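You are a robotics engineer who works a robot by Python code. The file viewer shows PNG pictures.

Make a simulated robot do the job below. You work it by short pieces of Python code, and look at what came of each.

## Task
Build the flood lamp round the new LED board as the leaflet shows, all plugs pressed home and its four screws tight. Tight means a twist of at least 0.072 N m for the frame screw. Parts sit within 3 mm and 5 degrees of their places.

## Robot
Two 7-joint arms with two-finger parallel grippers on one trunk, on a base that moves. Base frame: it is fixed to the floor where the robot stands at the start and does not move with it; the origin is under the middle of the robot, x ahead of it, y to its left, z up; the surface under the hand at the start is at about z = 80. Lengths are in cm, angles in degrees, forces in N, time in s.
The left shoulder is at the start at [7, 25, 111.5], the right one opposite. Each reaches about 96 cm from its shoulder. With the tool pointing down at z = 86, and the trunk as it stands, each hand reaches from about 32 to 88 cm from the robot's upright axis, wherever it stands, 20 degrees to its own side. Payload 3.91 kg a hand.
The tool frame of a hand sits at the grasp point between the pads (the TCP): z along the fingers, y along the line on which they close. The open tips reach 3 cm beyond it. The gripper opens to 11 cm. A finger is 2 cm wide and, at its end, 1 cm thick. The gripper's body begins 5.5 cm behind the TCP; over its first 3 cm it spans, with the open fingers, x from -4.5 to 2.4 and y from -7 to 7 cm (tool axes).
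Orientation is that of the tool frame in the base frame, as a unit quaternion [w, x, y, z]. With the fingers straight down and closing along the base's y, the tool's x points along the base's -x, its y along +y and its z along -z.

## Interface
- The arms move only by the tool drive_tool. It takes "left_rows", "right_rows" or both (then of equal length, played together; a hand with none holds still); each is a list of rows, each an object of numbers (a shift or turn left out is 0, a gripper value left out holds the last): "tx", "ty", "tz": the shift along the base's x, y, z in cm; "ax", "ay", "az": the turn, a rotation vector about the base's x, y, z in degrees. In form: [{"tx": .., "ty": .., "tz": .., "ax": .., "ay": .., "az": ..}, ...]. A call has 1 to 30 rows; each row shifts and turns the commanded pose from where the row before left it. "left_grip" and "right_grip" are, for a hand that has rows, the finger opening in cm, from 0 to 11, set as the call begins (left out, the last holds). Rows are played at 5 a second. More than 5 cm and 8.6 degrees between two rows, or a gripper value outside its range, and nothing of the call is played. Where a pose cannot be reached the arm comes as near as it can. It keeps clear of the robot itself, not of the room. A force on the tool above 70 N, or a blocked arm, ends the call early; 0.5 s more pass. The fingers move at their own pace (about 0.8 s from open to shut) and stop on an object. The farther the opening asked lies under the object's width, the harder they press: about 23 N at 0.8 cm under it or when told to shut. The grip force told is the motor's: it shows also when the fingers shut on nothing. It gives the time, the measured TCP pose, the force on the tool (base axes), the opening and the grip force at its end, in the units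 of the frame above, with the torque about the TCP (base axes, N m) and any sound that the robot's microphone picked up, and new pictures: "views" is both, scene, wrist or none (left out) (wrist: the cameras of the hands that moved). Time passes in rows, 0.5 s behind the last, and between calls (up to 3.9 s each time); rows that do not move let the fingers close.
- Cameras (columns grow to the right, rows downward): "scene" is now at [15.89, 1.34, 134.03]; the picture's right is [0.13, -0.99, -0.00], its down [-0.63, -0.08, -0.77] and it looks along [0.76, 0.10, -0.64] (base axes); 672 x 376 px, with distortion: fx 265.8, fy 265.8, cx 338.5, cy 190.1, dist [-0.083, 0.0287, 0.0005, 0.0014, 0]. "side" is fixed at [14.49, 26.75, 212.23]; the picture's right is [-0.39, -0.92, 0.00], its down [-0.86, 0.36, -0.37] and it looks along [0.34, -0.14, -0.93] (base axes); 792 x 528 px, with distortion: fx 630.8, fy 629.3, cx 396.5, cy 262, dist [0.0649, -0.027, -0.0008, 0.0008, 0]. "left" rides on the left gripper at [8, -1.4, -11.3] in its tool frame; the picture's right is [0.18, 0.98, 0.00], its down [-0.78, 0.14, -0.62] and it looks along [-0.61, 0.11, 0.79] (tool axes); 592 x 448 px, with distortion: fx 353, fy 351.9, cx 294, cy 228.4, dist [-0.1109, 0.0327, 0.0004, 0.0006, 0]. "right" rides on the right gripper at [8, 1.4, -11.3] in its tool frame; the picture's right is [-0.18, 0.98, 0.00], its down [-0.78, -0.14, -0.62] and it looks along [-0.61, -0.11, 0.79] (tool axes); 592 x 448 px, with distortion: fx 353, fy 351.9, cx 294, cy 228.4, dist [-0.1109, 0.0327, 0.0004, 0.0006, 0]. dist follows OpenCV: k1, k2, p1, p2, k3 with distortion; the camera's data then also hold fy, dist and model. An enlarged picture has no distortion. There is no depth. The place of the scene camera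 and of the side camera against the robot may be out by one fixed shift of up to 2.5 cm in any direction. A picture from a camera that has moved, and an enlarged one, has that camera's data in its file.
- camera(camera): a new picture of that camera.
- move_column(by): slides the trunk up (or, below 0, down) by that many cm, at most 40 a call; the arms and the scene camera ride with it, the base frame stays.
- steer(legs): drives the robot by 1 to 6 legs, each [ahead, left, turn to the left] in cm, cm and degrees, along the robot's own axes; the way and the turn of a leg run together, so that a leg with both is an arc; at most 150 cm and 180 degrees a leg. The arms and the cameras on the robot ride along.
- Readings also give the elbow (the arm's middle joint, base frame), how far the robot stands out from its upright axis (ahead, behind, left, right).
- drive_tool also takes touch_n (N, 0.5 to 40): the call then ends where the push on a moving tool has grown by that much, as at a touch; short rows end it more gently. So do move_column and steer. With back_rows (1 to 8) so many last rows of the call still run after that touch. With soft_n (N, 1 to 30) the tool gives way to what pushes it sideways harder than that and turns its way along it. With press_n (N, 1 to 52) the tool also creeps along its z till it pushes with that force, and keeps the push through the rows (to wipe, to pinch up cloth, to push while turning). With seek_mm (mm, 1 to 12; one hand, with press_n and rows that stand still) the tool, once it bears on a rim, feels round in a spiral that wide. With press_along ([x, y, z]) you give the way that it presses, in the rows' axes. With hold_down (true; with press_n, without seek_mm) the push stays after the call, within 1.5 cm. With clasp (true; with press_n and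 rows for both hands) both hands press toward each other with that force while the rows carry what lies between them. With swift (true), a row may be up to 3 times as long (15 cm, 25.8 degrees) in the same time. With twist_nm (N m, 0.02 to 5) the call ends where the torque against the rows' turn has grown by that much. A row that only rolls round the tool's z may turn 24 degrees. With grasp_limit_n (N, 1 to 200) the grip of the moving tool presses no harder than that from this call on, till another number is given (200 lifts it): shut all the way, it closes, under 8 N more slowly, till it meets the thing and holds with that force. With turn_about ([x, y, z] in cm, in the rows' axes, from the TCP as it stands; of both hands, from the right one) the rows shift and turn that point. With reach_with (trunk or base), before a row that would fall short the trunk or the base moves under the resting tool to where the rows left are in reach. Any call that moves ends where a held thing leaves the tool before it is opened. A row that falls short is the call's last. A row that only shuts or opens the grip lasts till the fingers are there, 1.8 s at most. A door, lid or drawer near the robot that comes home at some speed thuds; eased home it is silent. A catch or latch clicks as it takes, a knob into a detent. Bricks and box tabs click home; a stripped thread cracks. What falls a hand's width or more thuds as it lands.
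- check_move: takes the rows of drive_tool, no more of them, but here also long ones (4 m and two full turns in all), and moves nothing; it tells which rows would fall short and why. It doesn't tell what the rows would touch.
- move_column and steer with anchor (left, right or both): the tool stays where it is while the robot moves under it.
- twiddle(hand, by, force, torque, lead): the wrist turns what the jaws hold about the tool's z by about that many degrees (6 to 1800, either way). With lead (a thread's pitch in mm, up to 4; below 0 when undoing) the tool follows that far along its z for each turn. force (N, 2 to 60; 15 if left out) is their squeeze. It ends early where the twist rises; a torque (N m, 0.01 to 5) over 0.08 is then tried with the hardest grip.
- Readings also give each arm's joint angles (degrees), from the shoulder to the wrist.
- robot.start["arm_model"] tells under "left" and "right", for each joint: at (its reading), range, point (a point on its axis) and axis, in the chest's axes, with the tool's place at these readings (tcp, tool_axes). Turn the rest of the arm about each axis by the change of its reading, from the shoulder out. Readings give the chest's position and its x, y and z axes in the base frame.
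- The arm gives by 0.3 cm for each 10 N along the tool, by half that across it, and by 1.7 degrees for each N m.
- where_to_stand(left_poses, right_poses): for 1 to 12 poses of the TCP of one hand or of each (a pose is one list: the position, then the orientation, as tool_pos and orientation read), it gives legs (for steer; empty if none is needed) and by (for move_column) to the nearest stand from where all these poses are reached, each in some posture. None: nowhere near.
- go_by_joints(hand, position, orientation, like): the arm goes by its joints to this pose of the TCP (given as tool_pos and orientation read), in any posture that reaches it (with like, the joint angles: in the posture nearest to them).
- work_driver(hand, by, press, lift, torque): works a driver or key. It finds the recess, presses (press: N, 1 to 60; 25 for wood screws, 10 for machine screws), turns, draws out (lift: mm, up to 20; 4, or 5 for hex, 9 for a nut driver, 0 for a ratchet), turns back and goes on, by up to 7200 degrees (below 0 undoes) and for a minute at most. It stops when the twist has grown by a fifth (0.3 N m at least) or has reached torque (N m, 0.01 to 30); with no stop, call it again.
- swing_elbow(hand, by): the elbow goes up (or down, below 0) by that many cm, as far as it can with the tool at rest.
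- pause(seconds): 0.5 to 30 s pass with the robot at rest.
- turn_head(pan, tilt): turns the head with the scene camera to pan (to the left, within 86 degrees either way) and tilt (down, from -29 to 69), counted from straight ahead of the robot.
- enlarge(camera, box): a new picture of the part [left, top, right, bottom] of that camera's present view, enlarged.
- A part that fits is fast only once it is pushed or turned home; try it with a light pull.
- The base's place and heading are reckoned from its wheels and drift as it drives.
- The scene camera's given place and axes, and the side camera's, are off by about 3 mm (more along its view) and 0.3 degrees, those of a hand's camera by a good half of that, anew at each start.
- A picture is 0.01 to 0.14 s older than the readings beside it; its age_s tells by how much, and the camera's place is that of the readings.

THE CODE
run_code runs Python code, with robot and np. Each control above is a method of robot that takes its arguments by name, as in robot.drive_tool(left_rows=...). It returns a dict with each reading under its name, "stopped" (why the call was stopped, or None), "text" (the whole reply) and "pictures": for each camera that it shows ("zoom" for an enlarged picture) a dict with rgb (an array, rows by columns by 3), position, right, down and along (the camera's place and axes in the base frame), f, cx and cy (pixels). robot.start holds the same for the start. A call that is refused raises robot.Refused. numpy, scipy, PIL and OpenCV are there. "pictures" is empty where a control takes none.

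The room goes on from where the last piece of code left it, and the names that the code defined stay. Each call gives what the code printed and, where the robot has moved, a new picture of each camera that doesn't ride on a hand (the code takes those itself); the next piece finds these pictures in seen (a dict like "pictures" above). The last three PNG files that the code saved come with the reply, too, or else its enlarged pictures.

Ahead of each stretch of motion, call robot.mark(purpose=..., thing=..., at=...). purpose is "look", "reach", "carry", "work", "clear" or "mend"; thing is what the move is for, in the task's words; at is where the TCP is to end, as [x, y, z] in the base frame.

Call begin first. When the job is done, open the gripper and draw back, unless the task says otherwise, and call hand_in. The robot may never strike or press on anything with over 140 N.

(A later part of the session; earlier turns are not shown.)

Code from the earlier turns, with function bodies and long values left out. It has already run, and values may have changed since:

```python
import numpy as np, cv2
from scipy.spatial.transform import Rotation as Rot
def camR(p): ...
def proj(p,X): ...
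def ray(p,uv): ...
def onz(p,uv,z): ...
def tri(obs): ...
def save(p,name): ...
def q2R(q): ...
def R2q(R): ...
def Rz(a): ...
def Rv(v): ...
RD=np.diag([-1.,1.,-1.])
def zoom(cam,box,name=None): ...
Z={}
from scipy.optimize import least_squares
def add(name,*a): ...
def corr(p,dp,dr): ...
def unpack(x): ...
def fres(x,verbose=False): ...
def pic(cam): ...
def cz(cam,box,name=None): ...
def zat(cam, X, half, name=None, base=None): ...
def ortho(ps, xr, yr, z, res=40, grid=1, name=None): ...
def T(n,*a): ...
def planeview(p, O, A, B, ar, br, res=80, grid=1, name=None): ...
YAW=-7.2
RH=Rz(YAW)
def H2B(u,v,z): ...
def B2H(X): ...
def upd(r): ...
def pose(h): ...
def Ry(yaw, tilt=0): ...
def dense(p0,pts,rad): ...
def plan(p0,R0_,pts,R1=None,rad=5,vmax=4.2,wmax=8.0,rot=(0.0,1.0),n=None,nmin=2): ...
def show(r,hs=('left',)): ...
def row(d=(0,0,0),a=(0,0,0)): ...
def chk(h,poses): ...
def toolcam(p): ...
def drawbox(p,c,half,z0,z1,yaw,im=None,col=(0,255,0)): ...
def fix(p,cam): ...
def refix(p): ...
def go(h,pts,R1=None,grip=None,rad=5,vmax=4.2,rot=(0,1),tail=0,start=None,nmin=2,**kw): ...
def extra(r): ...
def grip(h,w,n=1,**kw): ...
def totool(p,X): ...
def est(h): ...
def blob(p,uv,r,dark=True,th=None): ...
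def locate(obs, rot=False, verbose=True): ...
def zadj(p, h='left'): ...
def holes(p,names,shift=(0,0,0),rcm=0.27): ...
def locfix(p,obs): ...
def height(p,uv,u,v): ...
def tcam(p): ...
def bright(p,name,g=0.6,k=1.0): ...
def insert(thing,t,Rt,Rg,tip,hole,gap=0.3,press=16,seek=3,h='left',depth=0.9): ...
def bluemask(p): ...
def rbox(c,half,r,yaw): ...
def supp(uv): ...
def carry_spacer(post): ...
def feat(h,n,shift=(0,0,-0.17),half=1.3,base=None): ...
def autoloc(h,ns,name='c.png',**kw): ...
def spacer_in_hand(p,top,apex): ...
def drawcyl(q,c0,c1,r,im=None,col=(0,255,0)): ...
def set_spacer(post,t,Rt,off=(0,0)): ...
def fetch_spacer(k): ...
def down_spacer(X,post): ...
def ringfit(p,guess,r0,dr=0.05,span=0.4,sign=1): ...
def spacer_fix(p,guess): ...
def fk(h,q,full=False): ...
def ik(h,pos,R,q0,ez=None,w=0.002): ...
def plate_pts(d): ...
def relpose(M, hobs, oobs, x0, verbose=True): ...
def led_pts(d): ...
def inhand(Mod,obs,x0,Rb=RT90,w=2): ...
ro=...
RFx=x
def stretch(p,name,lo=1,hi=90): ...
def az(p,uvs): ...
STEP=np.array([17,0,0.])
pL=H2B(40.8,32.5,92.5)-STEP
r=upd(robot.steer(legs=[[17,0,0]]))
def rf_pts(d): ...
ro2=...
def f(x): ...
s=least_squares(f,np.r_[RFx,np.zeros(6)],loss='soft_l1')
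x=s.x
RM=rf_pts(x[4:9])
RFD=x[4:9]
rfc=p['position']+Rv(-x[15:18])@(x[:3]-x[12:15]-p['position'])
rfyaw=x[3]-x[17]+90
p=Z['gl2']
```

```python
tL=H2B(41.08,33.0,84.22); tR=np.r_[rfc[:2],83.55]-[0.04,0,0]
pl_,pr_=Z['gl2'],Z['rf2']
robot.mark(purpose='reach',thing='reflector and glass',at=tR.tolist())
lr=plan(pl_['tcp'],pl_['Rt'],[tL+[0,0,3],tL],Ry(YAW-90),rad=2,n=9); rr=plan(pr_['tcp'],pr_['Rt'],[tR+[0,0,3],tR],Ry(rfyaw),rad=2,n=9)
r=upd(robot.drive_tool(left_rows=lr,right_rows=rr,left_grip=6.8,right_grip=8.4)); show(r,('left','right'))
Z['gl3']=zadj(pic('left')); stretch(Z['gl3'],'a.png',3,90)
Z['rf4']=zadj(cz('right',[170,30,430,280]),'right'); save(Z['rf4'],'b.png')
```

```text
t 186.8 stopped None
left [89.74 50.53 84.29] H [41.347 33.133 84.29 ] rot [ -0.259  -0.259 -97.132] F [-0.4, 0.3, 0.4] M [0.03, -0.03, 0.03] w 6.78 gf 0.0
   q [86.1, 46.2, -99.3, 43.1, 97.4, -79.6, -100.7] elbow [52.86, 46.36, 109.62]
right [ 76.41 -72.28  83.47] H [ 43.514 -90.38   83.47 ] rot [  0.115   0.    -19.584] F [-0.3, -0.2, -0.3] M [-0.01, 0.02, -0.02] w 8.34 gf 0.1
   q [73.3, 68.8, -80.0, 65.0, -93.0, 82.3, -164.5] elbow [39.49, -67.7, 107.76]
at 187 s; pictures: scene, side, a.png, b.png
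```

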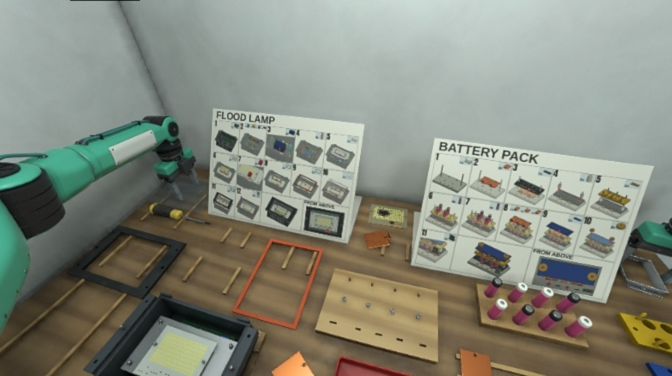

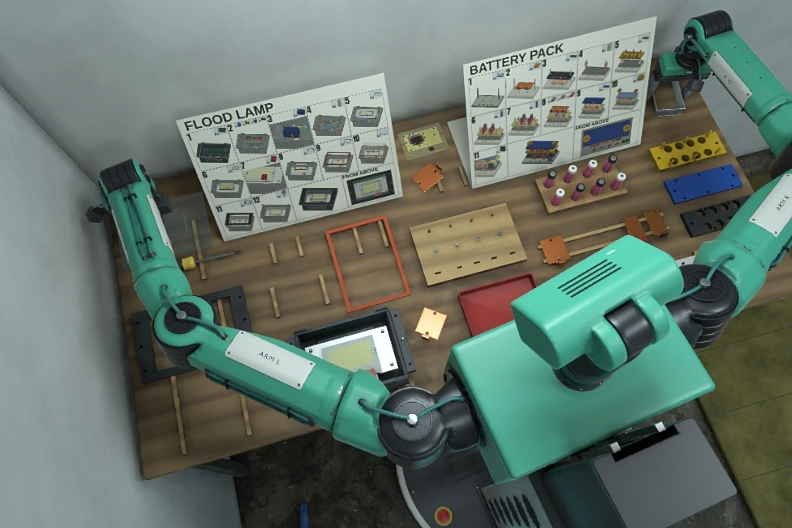

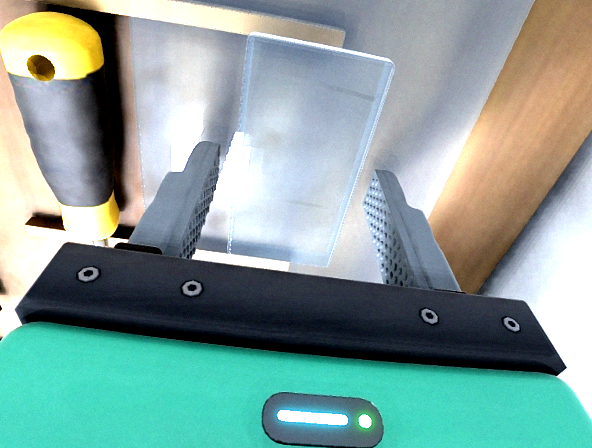

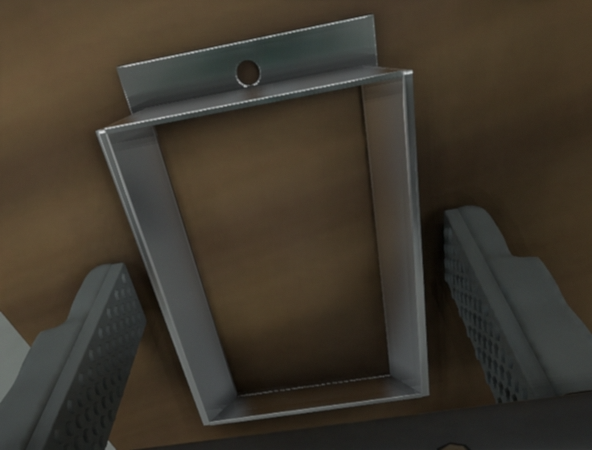

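```python
GB={'NL':(-2.65,5.15,0),'FL':(2.65,5.15,0),'FR':(2.65,-5.15,0),'NR':(-2.65,-5.15,0)}
p=Z['gl3']; y=inhand(GB,[(p,'NL',(247,33)),(p,'FL',(396,62)),(p,'FR',(329,268)),(p,'NR',(227,253))],[0,0,2,0,0,0],w=1)
RB=RD.T@Rz(-90)
p=Z['rf4']; y2=inhand(RM,[(p,'NR',(96,131)),(p,'NL',(413,71)),(p,'FL',(428,396)),(p,'FR',(204,425)),(p,'hN',(248,73)),(p,'tNR',(117,67)),(p,'tNL',(374,15))],[0,0,3.2,0,0,0],Rb=RB)
if y[2]<2.55 and abs(y[1])<0.35 and y2[2]<3.6:
    r=upd(robot.drive_tool(left_rows=[row()]*2,right_rows=[row()]*2,left_grip=0,right_grip=6.45)); show(r,('left','right'))
    p0,R_=est('left'); p1,R1_=est('right')
    robot.mark(purpose='carry',thing='reflector and glass',at=(p1+[0,0,10]).tolist())
    lr=plan(p0,R_,[p0+[0,0,3.5],p0+[-1.0,0.1,7.5]],None,rad=2,n=10); rr=plan(p1,R1_,[p1+[0,0,10]],None,n=10)
    r=upd(robot.drive_tool(left_rows=lr+[row()]*2,right_rows=rr+[row()]*2)); show(r,('left','right')); extra(r)
    Z['gl4']=zadj(pic('left')); stretch(Z['gl4'],'a.png',3,90)
    Z['rf5']=zadj(cz('right',[170,30,430,280]),'right'); save(Z['rf5'],'b.png')
```

```text
in hand [ 0.519 -0.038  2.147 -0.587  0.179 -0.205] [ 0.1 -0.2 -0.1  0.2 -0.2 -0.5  0.1  0.6 -0.6  0.2]
in hand [-0.026  0.037  3.302 -0.22  -0.035 -0.006] [-0.3  0.2  0.1 -0.3  0.5 -0.4 -0.8  0.   0.5 -0.7  0.1  0.5 -0.2  0.6 -0.4 -0.1]
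t 187.9 stopped None
left [89.71 50.51 84.29] H [41.319 33.109 84.29 ] rot [  0.13   -0.    -97.132] F [0.4, 0.5, -0.3] M [-0.05, 0.03, 0.02] w 5.36 gf 23.2
   q [86.1, 46.3, -99.3, 43.5, 97.0, -79.5, -100.3] elbow [52.86, 46.36, 109.62]
right [ 76.4  -72.28  83.47] H [ 43.504 -90.381  83.47 ] rot [  0.115   0.115 -19.584] F [0.6, 0.0, 0.3] M [0.01, 0.0, -0.02] w 6.87 gf 11.0
   q [73.3, 68.8, -80.0, 64.9, -92.9, 82.4, -164.6] elbow [39.49, -67.7, 107.76]
t 190.5 stopped None
left [88.43 50.58 91.66] H [40.041 33.018 91.66 ] rot [  0.13   -0.    -97.132] F [-0.3, -0.4, -1.3] M [-0.01, 0.0, -0.02] w 5.36 gf 22.5
   q [94.9, 49.7, -102.3, 49.7, 97.9, -85.3, -97.7] elbow [51.14, 48.29, 113.3]
right [ 76.53 -72.35  93.58] H [ 43.642 -90.434  93.58 ] rot [  0.115   0.346 -19.584] F [-0.7, 0.0, 0.2] M [-0.02, 0.02, 0.03] w 6.87 gf 11.7
   q [84.5, 70.0, -79.9, 66.6, -93.5, 93.8, -164.1] elbow [39.45, -67.93, 110.52]
  * left_mean force : [0.33, 0.34, -1.68]
  * right_mean force : [0.04, -0.05, -0.13]
at 191 s; pictures: scene, side, a.png, b.png
```

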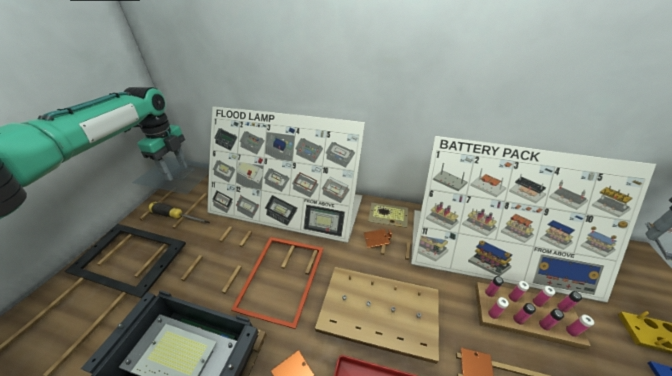

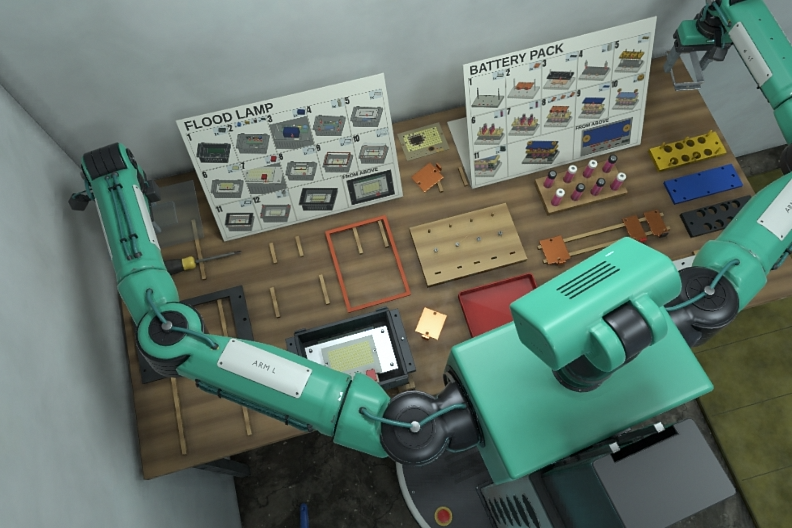

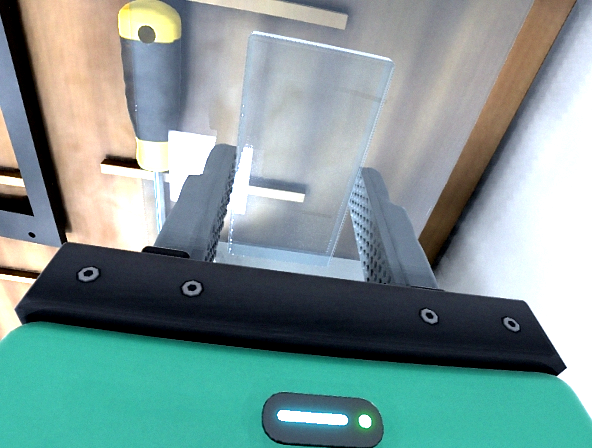

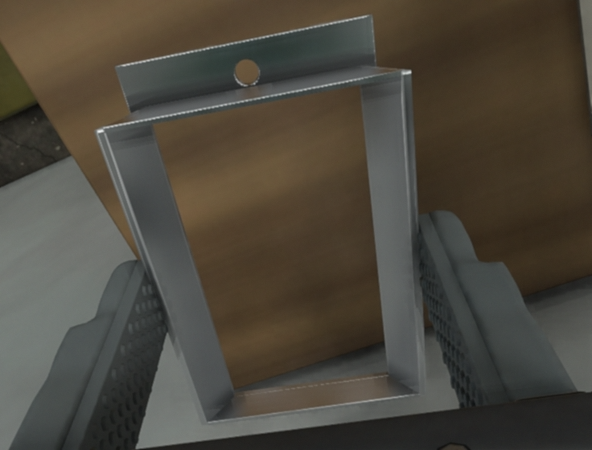

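```python
S_=np.array([-17,2.2,0])
chk('right',[(np.array([55,-40,96])-S_,Ry(-40)),(H2B(0,-10,95)-S_,Ry(YAW-90)),(H2B(0,0,95)-S_,Ry(YAW-90)),(H2B(0,0,89.2)-S_,Ry(YAW-90))])
print(ik('right',H2B(0,0,89.3)-S_,Ry(YAW-90),np.array([90,-13,-94,84,-89,86,15.])))
for v_ in(0,-2,-4):
    print(v_,np.round(ik('right',H2B(6.7,v_,90.3)-S_,Ry(YAW-90),np.array([90,-13,-94,84,-89,86,15.]))[0]),np.round(ik('right',H2B(-6.7,v_,90.3)-S_,Ry(YAW-90),np.array([90,-13,-94,84,-89,86,15.]))[0]))
```

```text
every row is in reach
(array([ 89.456, -18.847, -94.342,  73.566, -89.341,  85.853,   9.634]), np.float64(0.0001523760325630957), array([ 61.119, -16.316, 110.951]))
0 [ 90. -19. -94.  64. -89.  87.  -1.] [ 90. -21. -94.  81. -89.  86.  19.]
-2 [ 90. -15. -94.  69. -89.  87.   1.] [ 91. -18. -94.  86. -89.  86.  21.]
-4 [ 90. -12. -94.  73. -89.  87.   2.] [ 91. -15. -94.  90. -89.  86.  22.]
at 191 s; pictures: scene, side
```

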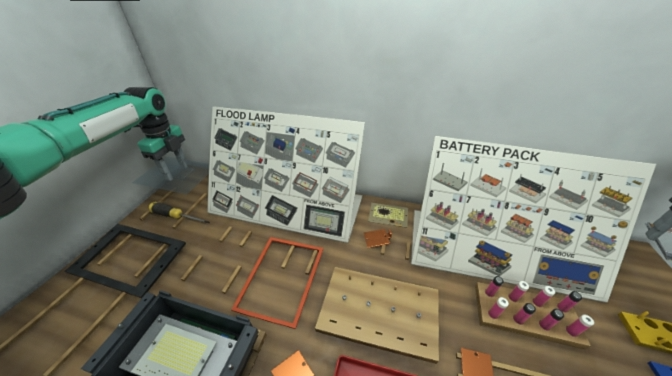

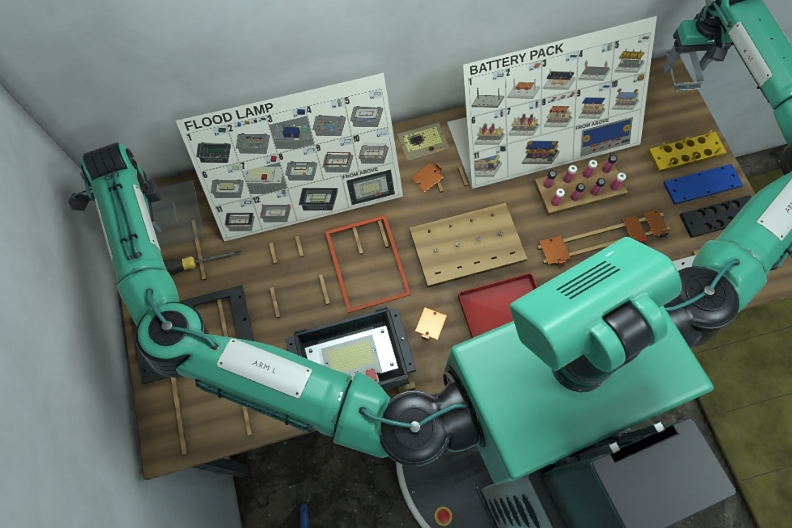

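```python
robot.mark(purpose='carry',thing='reflector',at=(est('right')[0]+[-17,2.1,0]).tolist())
r=upd(robot.steer(legs=[[-17,2.1,0]])); show(r,('left','right')); extra(r); print(r['robot x, y, heading'],r['stands out'])
if r['stopped'] is None:
    tgt=H2B(0.0,0.1,92.5)
    robot.mark(purpose='carry',thing='reflector',at=tgt.tolist())
    r=go('right',[[54,-45,96.5],H2B(0,-14,95.5),np.r_[tgt[:2],95.3],tgt],Ry(YAW-90),rad=[12,8,2.6],rot=(0.03,0.85),vmax=4.5)
    Z['rf6']=zadj(pic('right'),'right'); save(Z['rf6'],'a.png')
    Z['sH18']=cz('side',[286,305,418,393],'b.png'); Z['hH18']=cz('scene',[175,225,305,312],'c.png')
```

```text
t 192.4 stopped None
left [71.53 52.69 91.74] H [23.009 32.993 91.74 ] rot [  0.259  -0.    -96.971] F [-0.5, -0.3, -1.9] M [-0.01, -0.02, -0.04] w 5.36 gf 22.8
   q [94.9, 49.7, -102.3, 49.7, 97.9, -85.3, -97.7] elbow [34.13, 50.53, 113.52]
right [ 59.47 -70.18  93.68] H [ 26.444 -90.419  93.68 ] rot [  0.115  -0.23  -19.452] F [-0.1, -0.4, -0.4] M [0.01, 0.01, 0.04] w 6.87 gf 11.5
   q [84.5, 70.4, -79.8, 67.2, -93.6, 93.5, -163.9] elbow [22.2, -65.91, 110.57]
[0.06, -4.1, 0.0] [77.4, 29.0, 67.4, 72.4]
t 198.5 stopped None
right [44.86 22.86 92.44] H [ 0.288  0.056 92.44 ] rot [ -0.259   0.519 -97.379] F [-0.6, -0.4, 0.0] M [0.02, 0.01, -0.02] w 6.87 gf 11.2
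   q [87.5, -18.3, -87.5, 74.8, -93.2, 92.4, 10.4] elbow [44.4, -14.45, 110.18]
at 198 s; pictures: scene, side, a.png, b.png, c.png
```

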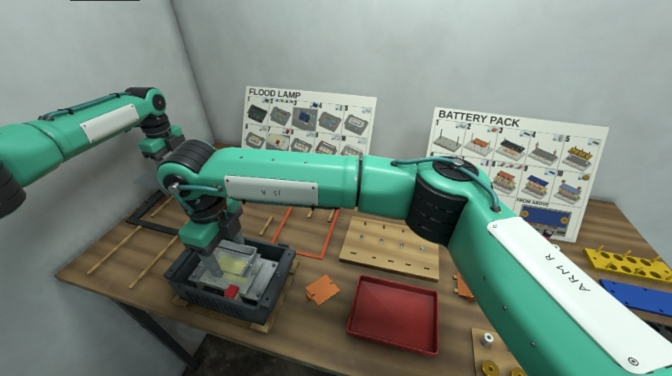

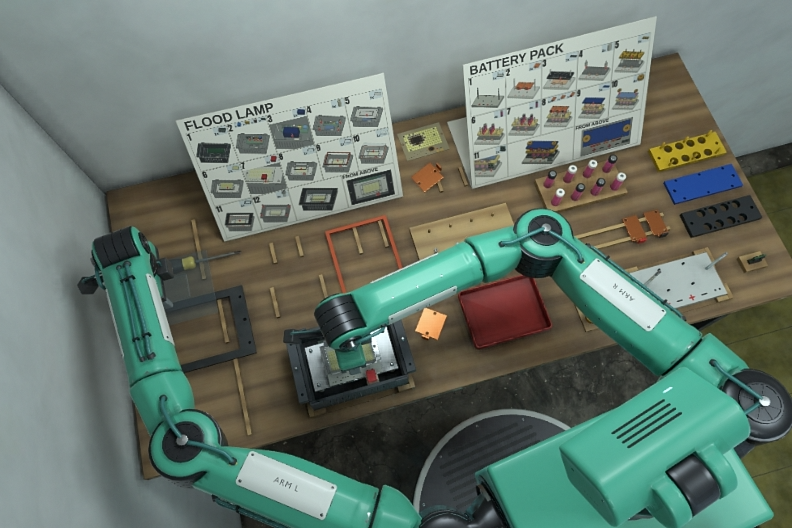

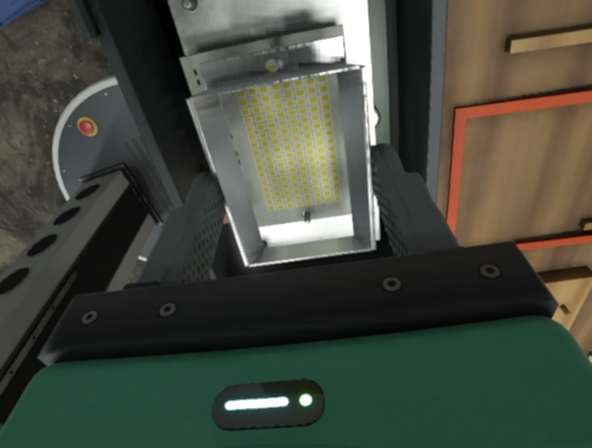

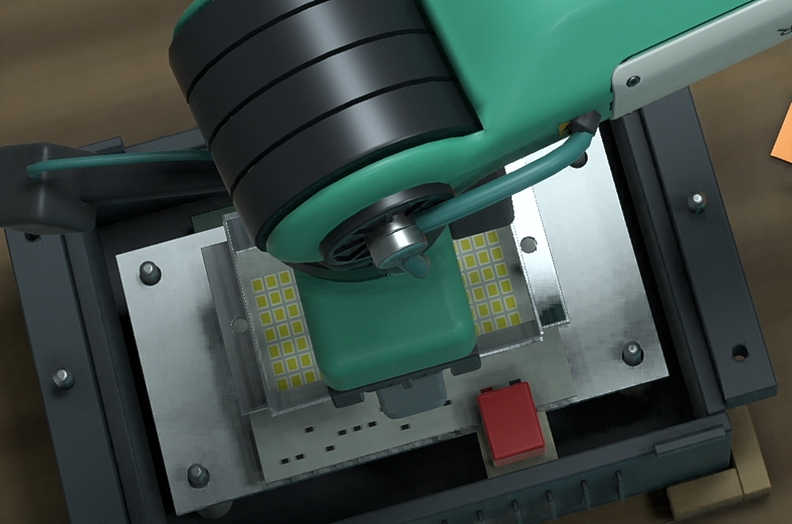

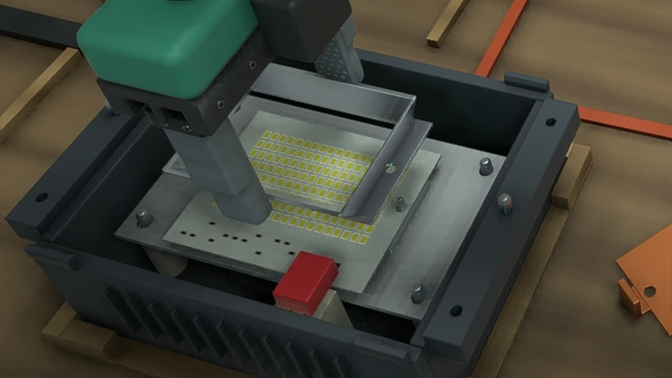

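```python
a_,b_,hh,ta,tb=RFD
RM2={'hL':(0,4.926,0),'hR':(0,-4.926,0),'FR':(a_,-b_,hh),'NR':(-a_,-b_,hh),'tFR':(ta,-tb,0),'tNR':(-ta,-tb,0)}
Z['hH19']=cz('scene',[215,240,295,300],'a.png')
Z['rf7']=cz('right',[170,20,400,280],'b.png')
hobs=[('sH18','hNR',(740.5,353)),('sH18','pFL',(148.5,268)),('sH18','pNR',(633,349)),('sH18','pNL',(196.5,471.5)),('sH18','dR',(697.5,198)),('sH18','dL',(61,376)),
('hH18','hFR',(550.5,122)),('hH18','hNR',(456.5,311)),('hH18','hNL',(42,198.5)),('hH18','pFR',(485.5,161)),('hH18','pNR',(418,288)),('hH18','pNL',(140,212.5)),('hH18','pinR',(399,200))]
oobs=[('sH18','hL',(239.5,325.5)),('sH18','hR',(528,245)),('sH18','tNR',(568,321)),('hH18','hR',(391.5,167.5)),('hH18','FR',(416,96)),('hH18','tFR',(432,123))]
x=relpose(RM2,hobs,oobs,[0,0,89.4,0,0,0])
```

```text
res [ 0.  -0.1 -0.6  1.1 -0.2 -0.7 -0.4 -0.2  0.5  1.1  0.5  0.1  0.7  0.1  0.2  0.8 -0.2  0.1 -0.3 -0.1 -0.6 -0.9  1.  -0.   0.4 -0.7  0.2 -0.2 -0.2
 -0.7  0.2 -0.  -0.5  0.4 -0.2  0.2 -0.1  0.1] 
pose [ 0.034 -0.073 89.359 -1.579  0.947 -0.228] sd [0.03  0.015 0.109 1.135 1.031 0.3  ] 
cams ['scene', 'side'] [-0.04   0.097 -0.099 -0.004 -0.018 -0.011 -0.031 -0.061 -0.009 -0.001  0.015  0.05 ]
at 198 s; pictures: a.png, b.png
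```

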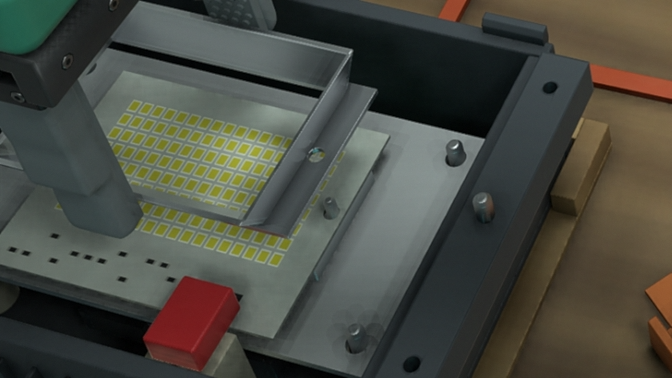

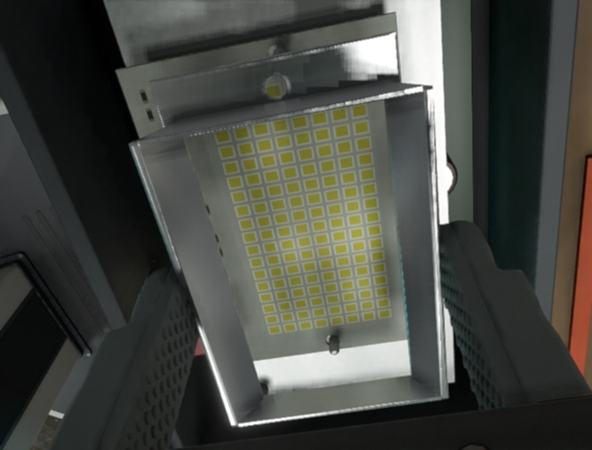

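```python
q=tcam(Z['rf7']); zt=x[2]+3.3-87.0; o=onz(q,(334.5,351),zt); print('right pin in tool',o)
y2=inhand(RM,[(Z['rf7'],'NR',(131,144)),(Z['rf7'],'NL',(432,86)),(Z['rf7'],'FL',(447,398)),(Z['rf7'],'FR',(232,427)),(Z['rf7'],'hN',(276,87)),(Z['rf7'],'tNL',(397,33))],[0,0,3.2,0,0,0],Rb=RB)
e_hand=np.array([o[1]-y2[1],o[0]-(y2[0]-4.926),0]); e=np.array([-0.08-x[0],0.015-x[1],0]); print(e,e_hand)
if np.abs(e-e_hand).max()<0.2:
    p0,R_=est('right'); d=RH@((e+e_hand)/2); h_=x[2]-87.0-0.15
    robot.mark(purpose='carry',thing='reflector',at=(p0+d+[0,0,86.45-x[2]]).tolist())
    rows=plan(p0,R_,[p0+d+[0,0,-(h_-0.35)]],np.array([0,-0.2,0.18]),vmax=0.6)+[row((0,0,-0.2))]*8
    r=upd(robot.drive_tool(right_rows=rows,touch_n=4,soft_n=3)); show(r,('right',)); extra(r); print('went',est('right')[0]-p0,'expected',86.45-x[2])
    Z['hH20']=cz('scene',[215,240,295,300],'a.png'); Z['rf8']=cz('right',[170,20,400,280],'b.png'); Z['sH20']=cz('side',[286,305,418,393],'c.png')
```

```text
right pin in tool [-4.688 -0.029  5.659]
in hand [-0.043 -0.005  3.353  0.122 -0.404  0.192] [-1.  -0.7  1.3  0.1  0.8 -0.3 -0.1 -0.7  0.2  0.6 -1.2  0.8  0.2 -0.8]
[-0.114  0.088  0.   ] [-0.024  0.281  0.   ]
t 201.7 stopped stopped in row 14 (right hand): the force on the tool changed by as much as was asked; the commanded pose now lies on the row's line, as far along as the tool got
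right [44.83 23.14 89.43] H [ 0.224  0.33  89.43 ] rot [  0.129  -0.    -96.733] F [-0.7, -0.1, -0.1] M [0.04, -0.02, -0.02] w 6.87 gf 11.7
   q [85.4, -18.6, -90.0, 74.3, -95.0, 90.1, 9.8] elbow [44.34, -14.34, 108.7]
  * stopped in row 14 (right hand) : the force on the tool changed by as much as was asked; the commanded pose now lies on the row's line, as far along as the tool got
went [-0.011  0.205 -2.912] expected -2.909051804330801
at 202 s; pictures: scene, side, a.png, b.png, c.png
```

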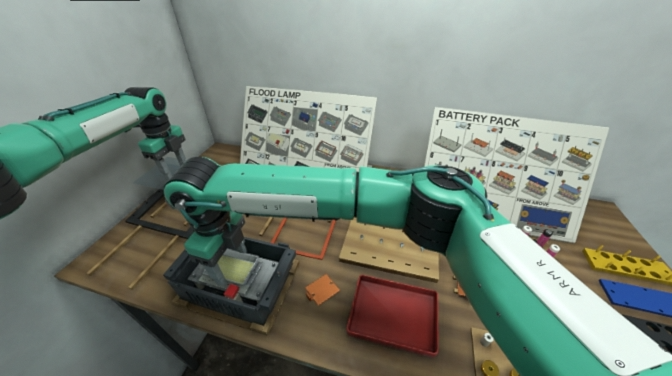

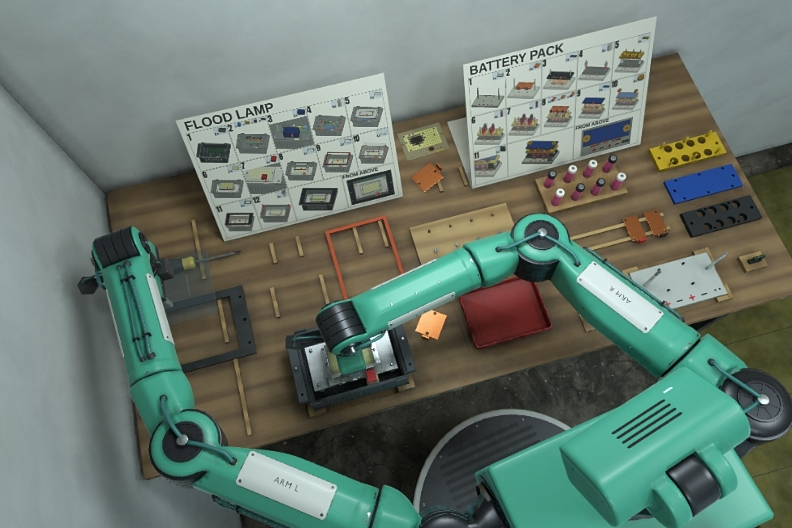

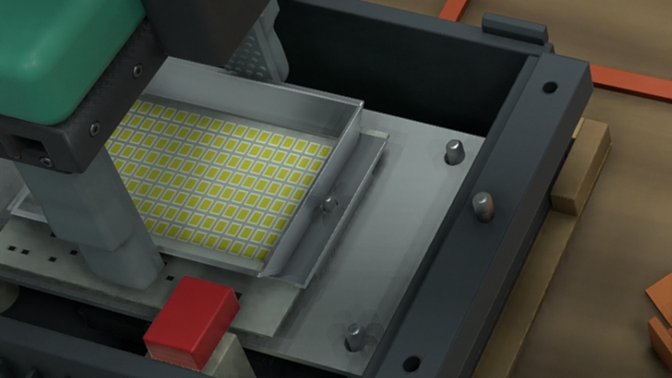

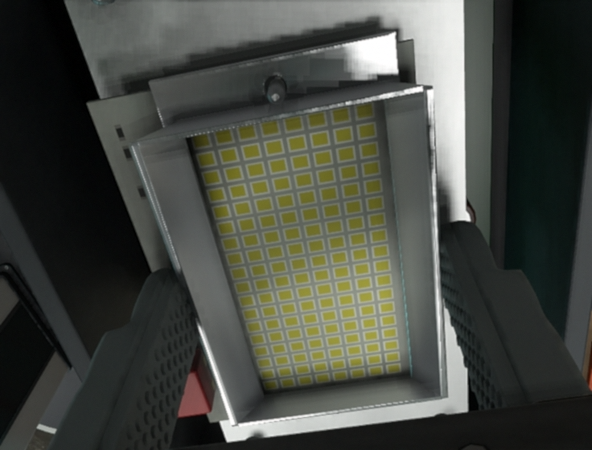

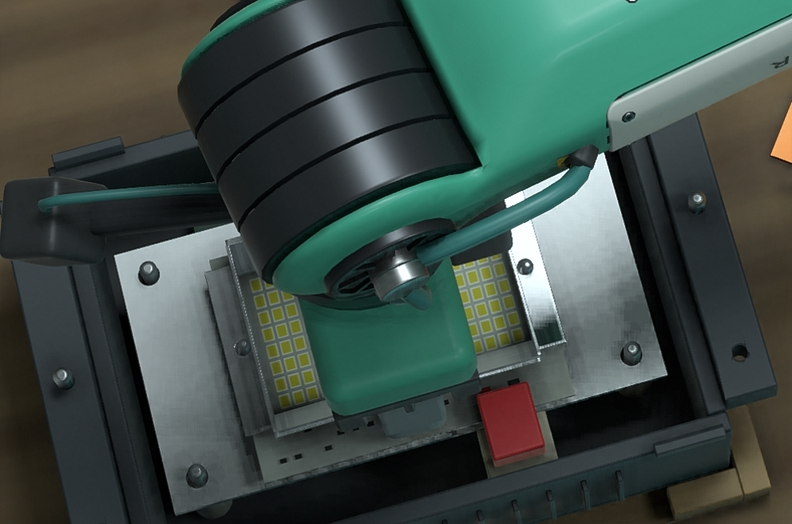

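```python
def gk_pts(d):
    a,b,w=d   # half sizes in its place on the table: a along u (long), b along v
    return {'FL':(a,b,0),'FR':(a,-b,0),'NL':(-a,b,0),'NR':(-a,-b,0),'iFL':(a-w,b-w,0),'iFR':(a-w,-b+w,0),'iNL':(-a+w,b-w,0),'iNR':(-a+w,-b+w,0)}
Z['hGkc']=corr(Z['hGk'],np.array([-0.08,0.0,-0.06]),np.array([-0.03,-0.05,-0.05]))
go_=[('sGk','FL',(182,126)),('sGk','FR',(468,48)),('sGk','NR',(589,425)),('sGk','NL',(292,509)),('sGk','iNL',(303,490)),('sGk','iNR',(567,413)),('sGk','iFL',(203,136)),('sGk','iFR',(457,66)),
('hGkc','FL',(285,51)),('hGkc','FR',(494,85)),('hGkc','NR',(399,345)),('hGkc','iNR',(388,329)),('l2','NR',(127,29)),('l2','NL',(377,112)),('l2','FL',(286,390)),('l2','FR',(90,343)),('l2','iNR',(139,50)),('l2','iNL',(359,121)),('l2','iFL',(277,378)),('l2','iFR',(103,336))]
def f(x): return np.r_[np.concatenate([proj(corr(Z[k],x[9:12]*(k[0]=='h')+x[12:15]*(k[0]=='l'),np.zeros(3)),x[:3]+RH@Rv(x[3:6])@np.array(gk_pts(x[6:9])[n]))-uv for k,n,uv in go_]),x[9:15]/0.1]
s=least_squares(f,np.r_[64.2,11.6,81,0,-2.5,0,9.85,7.1,0.85,np.zeros(6)],loss='soft_l1'); x=s.x; print(x,np.round(s.fun,1))
GKc=x[:3]; GKR=RH@Rv(x[3:6]); GKD=x[6:9]
gp=GKc+GKR@np.array([0,-(GKD[1]-GKD[2]/2),0]); print(gp,B2H(gp))
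Rg=GKR@Rz(180)@RD
chk('right',[(H2B(0,0,95),Ry(YAW-90)),(gp+[0,0,12],Ry(YAW-170)),(gp+[0,0,2.4],Rg),(gp+[0,0,14],Rg),(H2B(6.7,0,95),Ry(YAW-90)),(H2B(6.7,0,90.3),Ry(YAW-90))])
```

```text
[64.282 11.625 80.878 -0.01  -2.524  0.93   9.812  7.098  0.788  0.029 -0.026  0.005  0.078 -0.015  0.03 ] [-0.   0.2  0.  -0.4 -0.  -0.8 -0.4  1.2  0.6 -0.7  0.6  0.1 -0.7  0.6 -0.1  0.5  0.4 -0.3  0.2  0.4 -1.  -0.3  0.4  0.1  0.3  0.  -0.4 -0.9 -1.1
  0.2 -0.2 -0.1  0.9  0.1  0.   0.3  0.4  0.9 -0.5 -0.   0.3 -0.3  0.1  0.8 -0.2  0.3]
[63.55   4.961 80.882] [ 21.074 -15.359  80.882]
every row is in reach
at 202 s; pictures: scene, side
```

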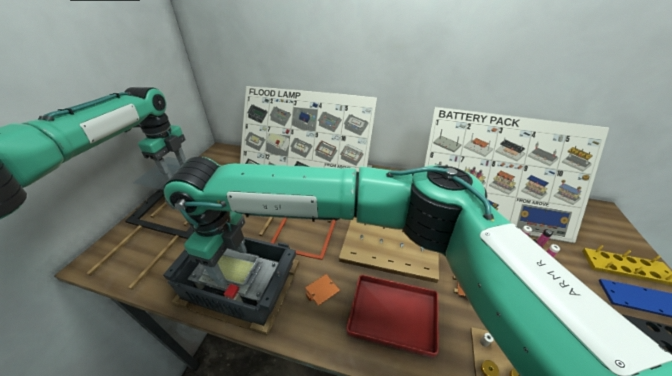

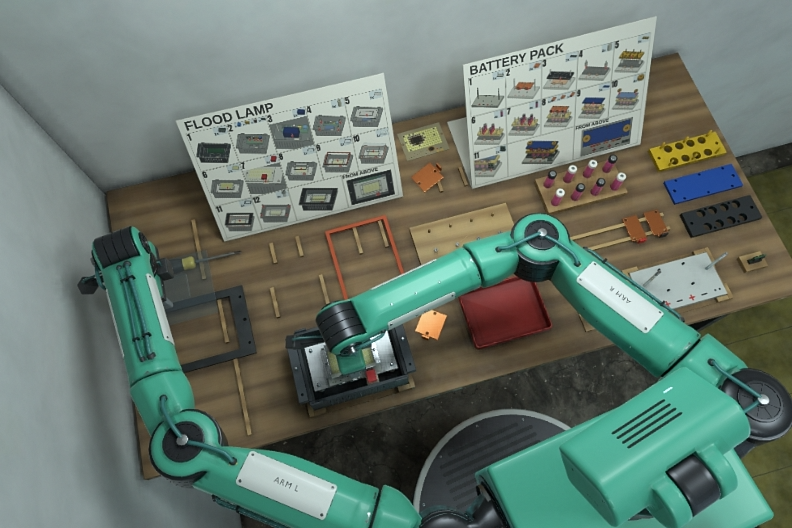

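```python
p0,R_=est('right'); DHR=np.array([0.1,0.1,-0.15])
tgt=gp+DHR-Rg@np.array([0,0,7.5])
robot.mark(purpose='reach',thing='gasket',at=tgt.tolist())
rv=Rot.from_matrix(Rg@R_.T).as_rotvec(degrees=True); print(rv)
rows=[row(),row((0,0,0.3))]+plan(p0+[0,0,0.3],R_,[np.r_[p0[:2],95],np.r_[tgt[:2],95],tgt],rv,rad=[3.5,5.5],rot=(0.15,0.95))
r=upd(robot.drive_tool(right_rows=rows,right_grip=7.7)); show(r,('right',)); extra(r)
Z['k1']=zadj(pic('right'),'right'); save(Z['k1'],'a.png')
Z['sH21']=cz('side',[286,305,418,393],'b.png')
Z['hH21']=cz('scene',[175,225,305,312],'c.png')
```

```text
[  1.673  -2.032 -89.386]
t 205.8 stopped None
right [63.22  4.9  88.03] H [ 20.755 -15.461  88.03 ] rot [ -4.004   0.522 173.76 ] F [0.3, -0.4, 1.3] M [-0.01, -0.03, -0.03] w 7.7 gf 0.0
   q [84.8, 2.9, -88.8, 72.1, -98.0, 88.6, 75.5] elbow [46.59, -29.33, 108.07]
at 206 s; pictures: scene, side, a.png, b.png, c.png
```

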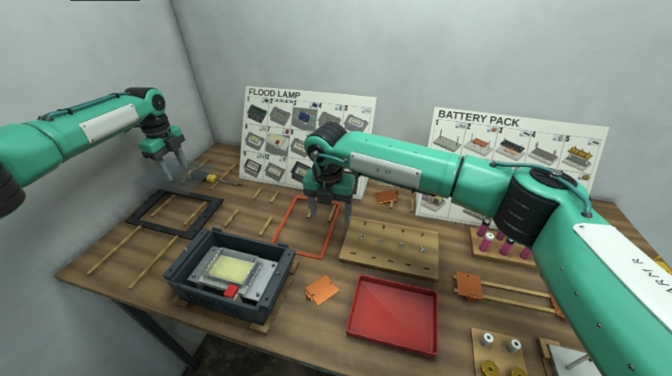

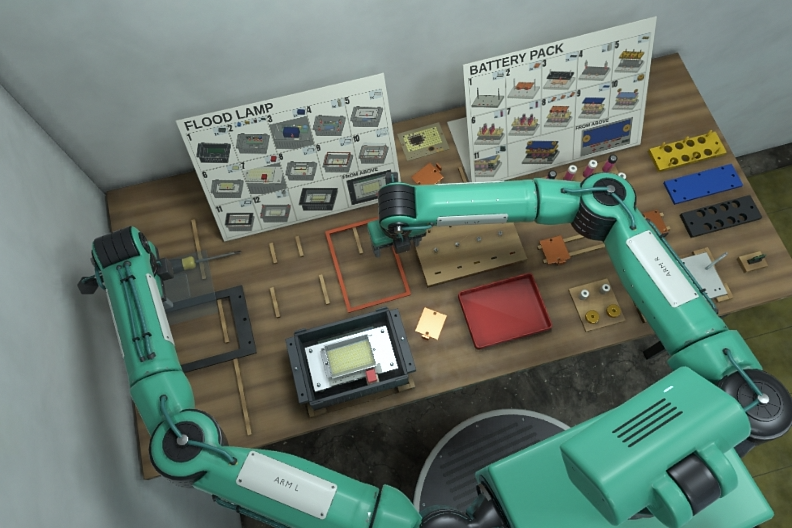

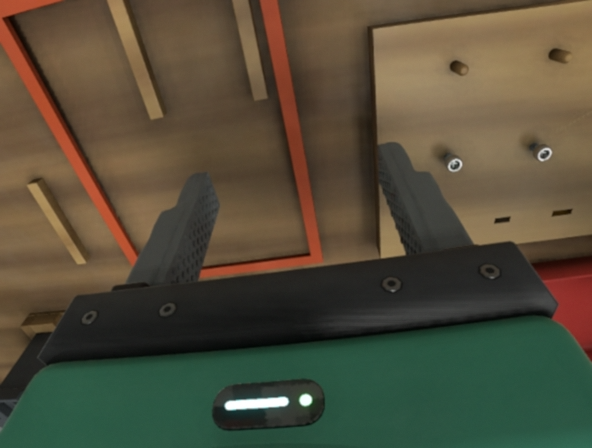

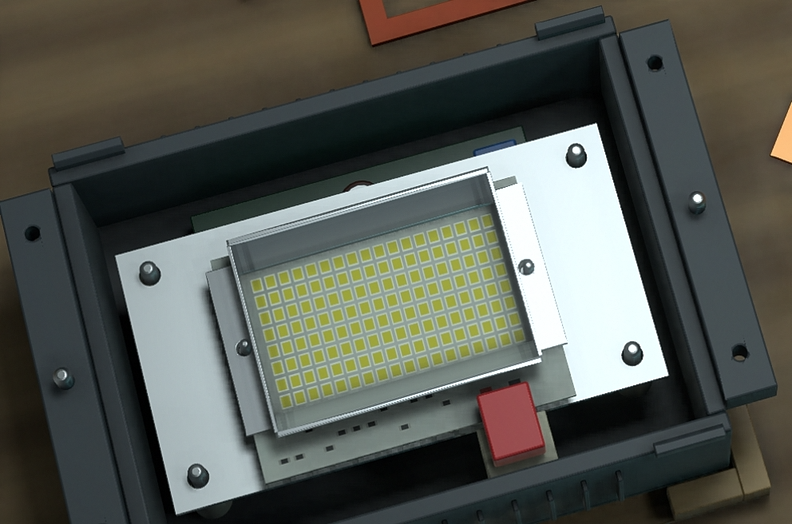

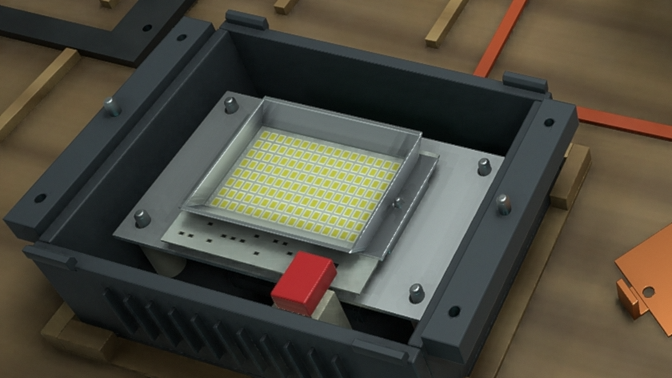

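```python
Z['k2']=zadj(cz('right',[190,170,350,290]),'right'); save(Z['k2'],'a.png')
Z['k3']=zadj(cz('right',[0,0,300,140]),'right'); save(Z['k3'],'b.png')
def redness(p):
    a=p['rgb'].astype(np.float32); return (a[...,0]-a[...,1])/(a.sum(2)+30)
def edgefit(ps,segs,x0,span=0.3,iters=3,w=None,img=redness):
    # segs(x) -> list of (A,B,outward normal) in base; finds the fall of img across each edge
    x=np.array(x0,float); G=[cv2.GaussianBlur(img(p),(0,0),1.0) for p in ps]
    for it in range(iters):
        obs=[]
        for i,(A,B,n) in enumerate(segs(x)):
            for s_ in np.linspace(0.04,0.96,30):
                X=A+(B-A)*s_
                for p,g in zip(ps,G):
                    ts=np.linspace(-span,span,41); uv=proj(p,X+ts[:,None]*n).astype(np.float32)
                    if uv.min()<2 or uv[:,0].max()>g.shape[1]-3 or uv[:,1].max()>g.shape[0]-3: continue
                    v=cv2.remap(g,uv[None,:,0],uv[None,:,1],cv2.INTER_LINEAR)[0]; d=-np.gradient(v); k=np.argmax(d)
                    if v[:5].mean()-v[-5:].mean()<0.08 or k<2 or k>38: continue
                    ww=np.clip(d[k-2:k+3],0,None); obs.append((i,s_,p,(uv[k-2:k+3]*ww[:,None]).sum(0)/ww.sum()))
        def f(y):
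            S=segs(y); r=[]
            for i,s_,p,uv in obs:
                A,B,n=S[i]; a,b=proj(p,A+(B-A)*(s_-0.02)),proj(p,A+(B-A)*(s_+0.02)); t_=(b-a)/np.linalg.norm(b-a); r.append(t_[0]*(uv[1]-a[1])-t_[1]*(uv[0]-a[0]))
            return np.r_[r,(y-np.array(x0))*(w if w is not None else 0)]
        s=least_squares(f,x,loss='soft_l1'); x=s.x; span=max(span*0.6,0.15)
    print(len(obs),'edge points',np.bincount([o[0] for o in obs]),'rms',np.sqrt(np.mean(s.fun**2)).round(2)); return x
def gsegs(x):
    R=RH@Rv(x[3:6]); Pm={k:x[:3]+R@np.array(v) for k,v in gk_pts(GKD).items()}; U,V=R[:,0],R[:,1]
    return [(Pm['FR'],Pm['NR'],-V),(Pm['iFR'],Pm['iNR'],V),(Pm['FL'],Pm['NL'],V),(Pm['iFL'],Pm['iNL'],-V),(Pm['NL'],Pm['NR'],-U),(Pm['iNL'],Pm['iNR'],U),(Pm['FL'],Pm['FR'],U),(Pm['iFL'],Pm['iFR'],-U)]
x=edgefit([Z['k2'],Z['k3']],gsegs,np.r_[GKc+DHR,0,-2.52,0.93],span=0.35,w=np.array([1,1,1,20,20,1])); print(x)
GR=RH@Rv(x[3:6]); gp2=x[:3]+GR@np.array([0,-(GKD[1]-GKD[2]/2),0]); print(gp2,totool(Z['k2'],gp2))
```

```text
98 edge points [21 30 19  0 20  0  0  8] rms 1.07
[64.244 11.539 80.75  -0.117 -2.477  0.71 ]
[63.486  4.878 80.765] [-0.05   0.007  7.359]
at 206 s; pictures: a.png, b.png
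```

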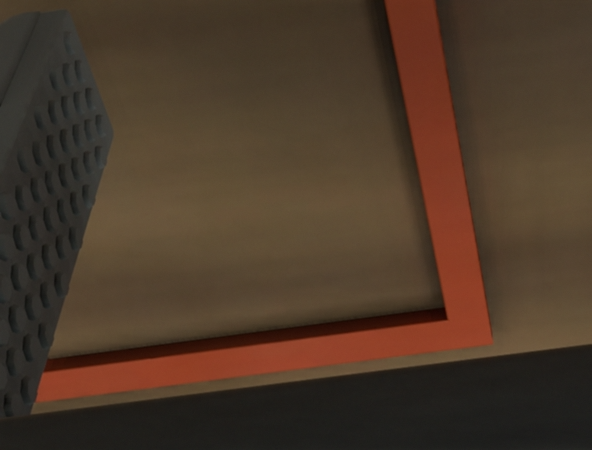

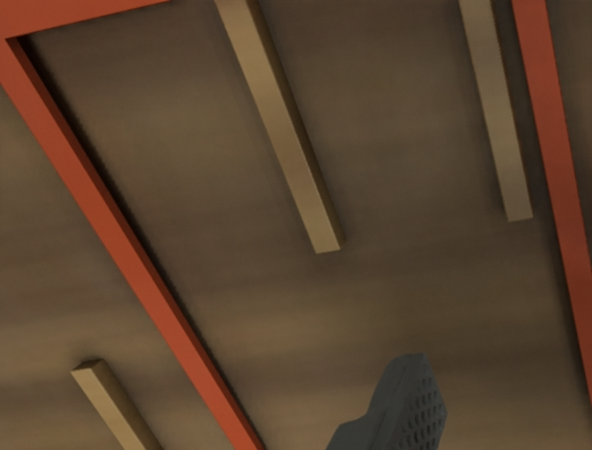

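```python
p=Z['k2']; Rg=RH@Rv([0,-2.5,0.85])@Rz(180)@RD; tgt=gp2-Rg@np.array([0,0,2.6])
robot.mark(purpose='reach',thing='gasket',at=tgt.tolist())
r=go('right',[tgt+[0,0,2],tgt],Rg,start=(p['tcp'],p['Rt']),grip=2.2,vmax=0.9,rad=1,touch_n=4)
Z['k4']=zadj(cz('right',[210,90,380,280]),'right'); save(Z['k4'],'a.png'); print(totool(Z['k4'],gp2))
Z['hK']=cz('scene',[295,195,365,245],'b.png')
```

```text
t 208.4 stopped None
right [63.47  4.96 83.33] H [ 20.995 -15.37   83.33 ] rot [ -3.833   0.697 173.878] F [-0.4, -0.7, 0.8] M [-0.01, -0.03, -0.03] w 2.24 gf 0.1
   q [81.4, 2.3, -91.0, 70.0, -100.3, 85.3, 74.6] elbow [46.56, -28.37, 105.57]
[-0.045  0.062  2.628]
at 208 s; pictures: scene, side, a.png, b.png
```

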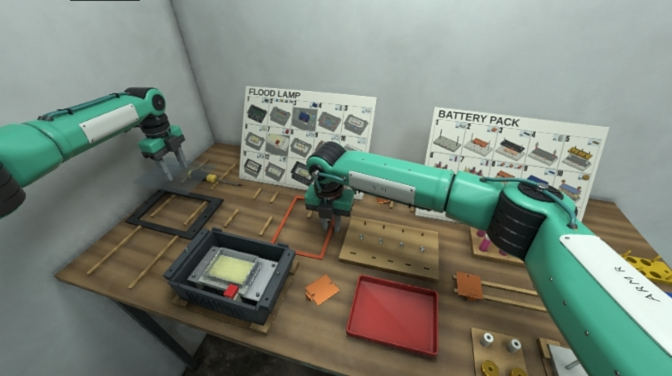

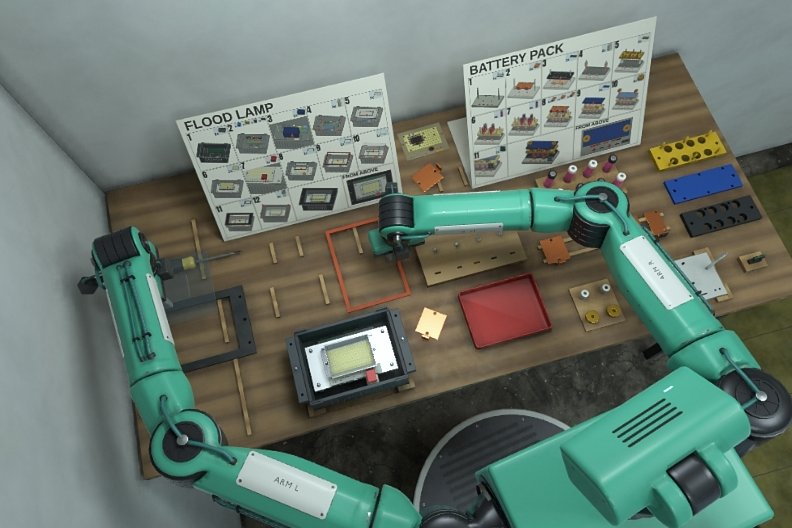

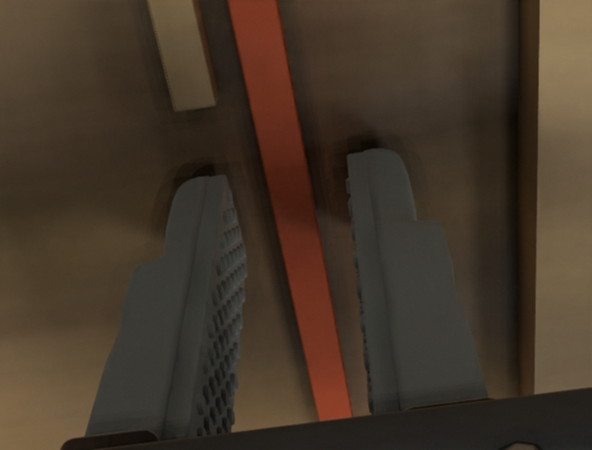

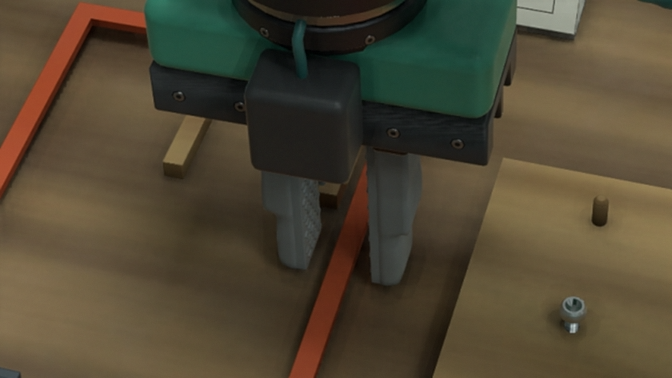

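```python
r=grip('right',0,2)
p0,R_=est('right'); tgt=p0+[-0.6,0.6,10]
robot.mark(purpose='carry',thing='gasket',at=tgt.tolist())
r=go('right',[p0+[0,0,5],tgt],Ry(YAW-180+0.85),vmax=2.5,rad=3,rot=(0.15,0.8))
Z['sK2']=cz('side',[310,190,450,320],'a.png'); Z['hK2']=cz('scene',[255,160,365,250],'b.png')
```

```text
t 209.2 stopped None
right [63.45  4.92 83.32] H [ 20.98  -15.413  83.32 ] rot [ -3.485   0.174 173.886] F [0.0, 0.2, 0.9] M [-0.04, 0.0, -0.06] w 0.69 gf 23.4
   q [81.3, 2.5, -90.9, 70.2, -100.3, 85.0, 74.6] elbow [46.56, -28.67, 105.9]
  * left_mean force : [0.2, -0.05, -1.75]
  * right_mean force : [0.03, 0.11, 0.27]
t 210.9 stopped None
right [62.78  5.64 93.52] H [ 20.225 -14.782  93.52 ] rot [  0.174   0.521 173.461] F [0.3, 0.0, -0.5] M [-0.02, 0.02, 0.01] w 0.69 gf 22.9
   q [88.4, 1.7, -85.7, 70.6, -93.1, 93.6, 75.2] elbow [47.09, -28.23, 110.57]
at 211 s; pictures: scene, side, a.png, b.png
```

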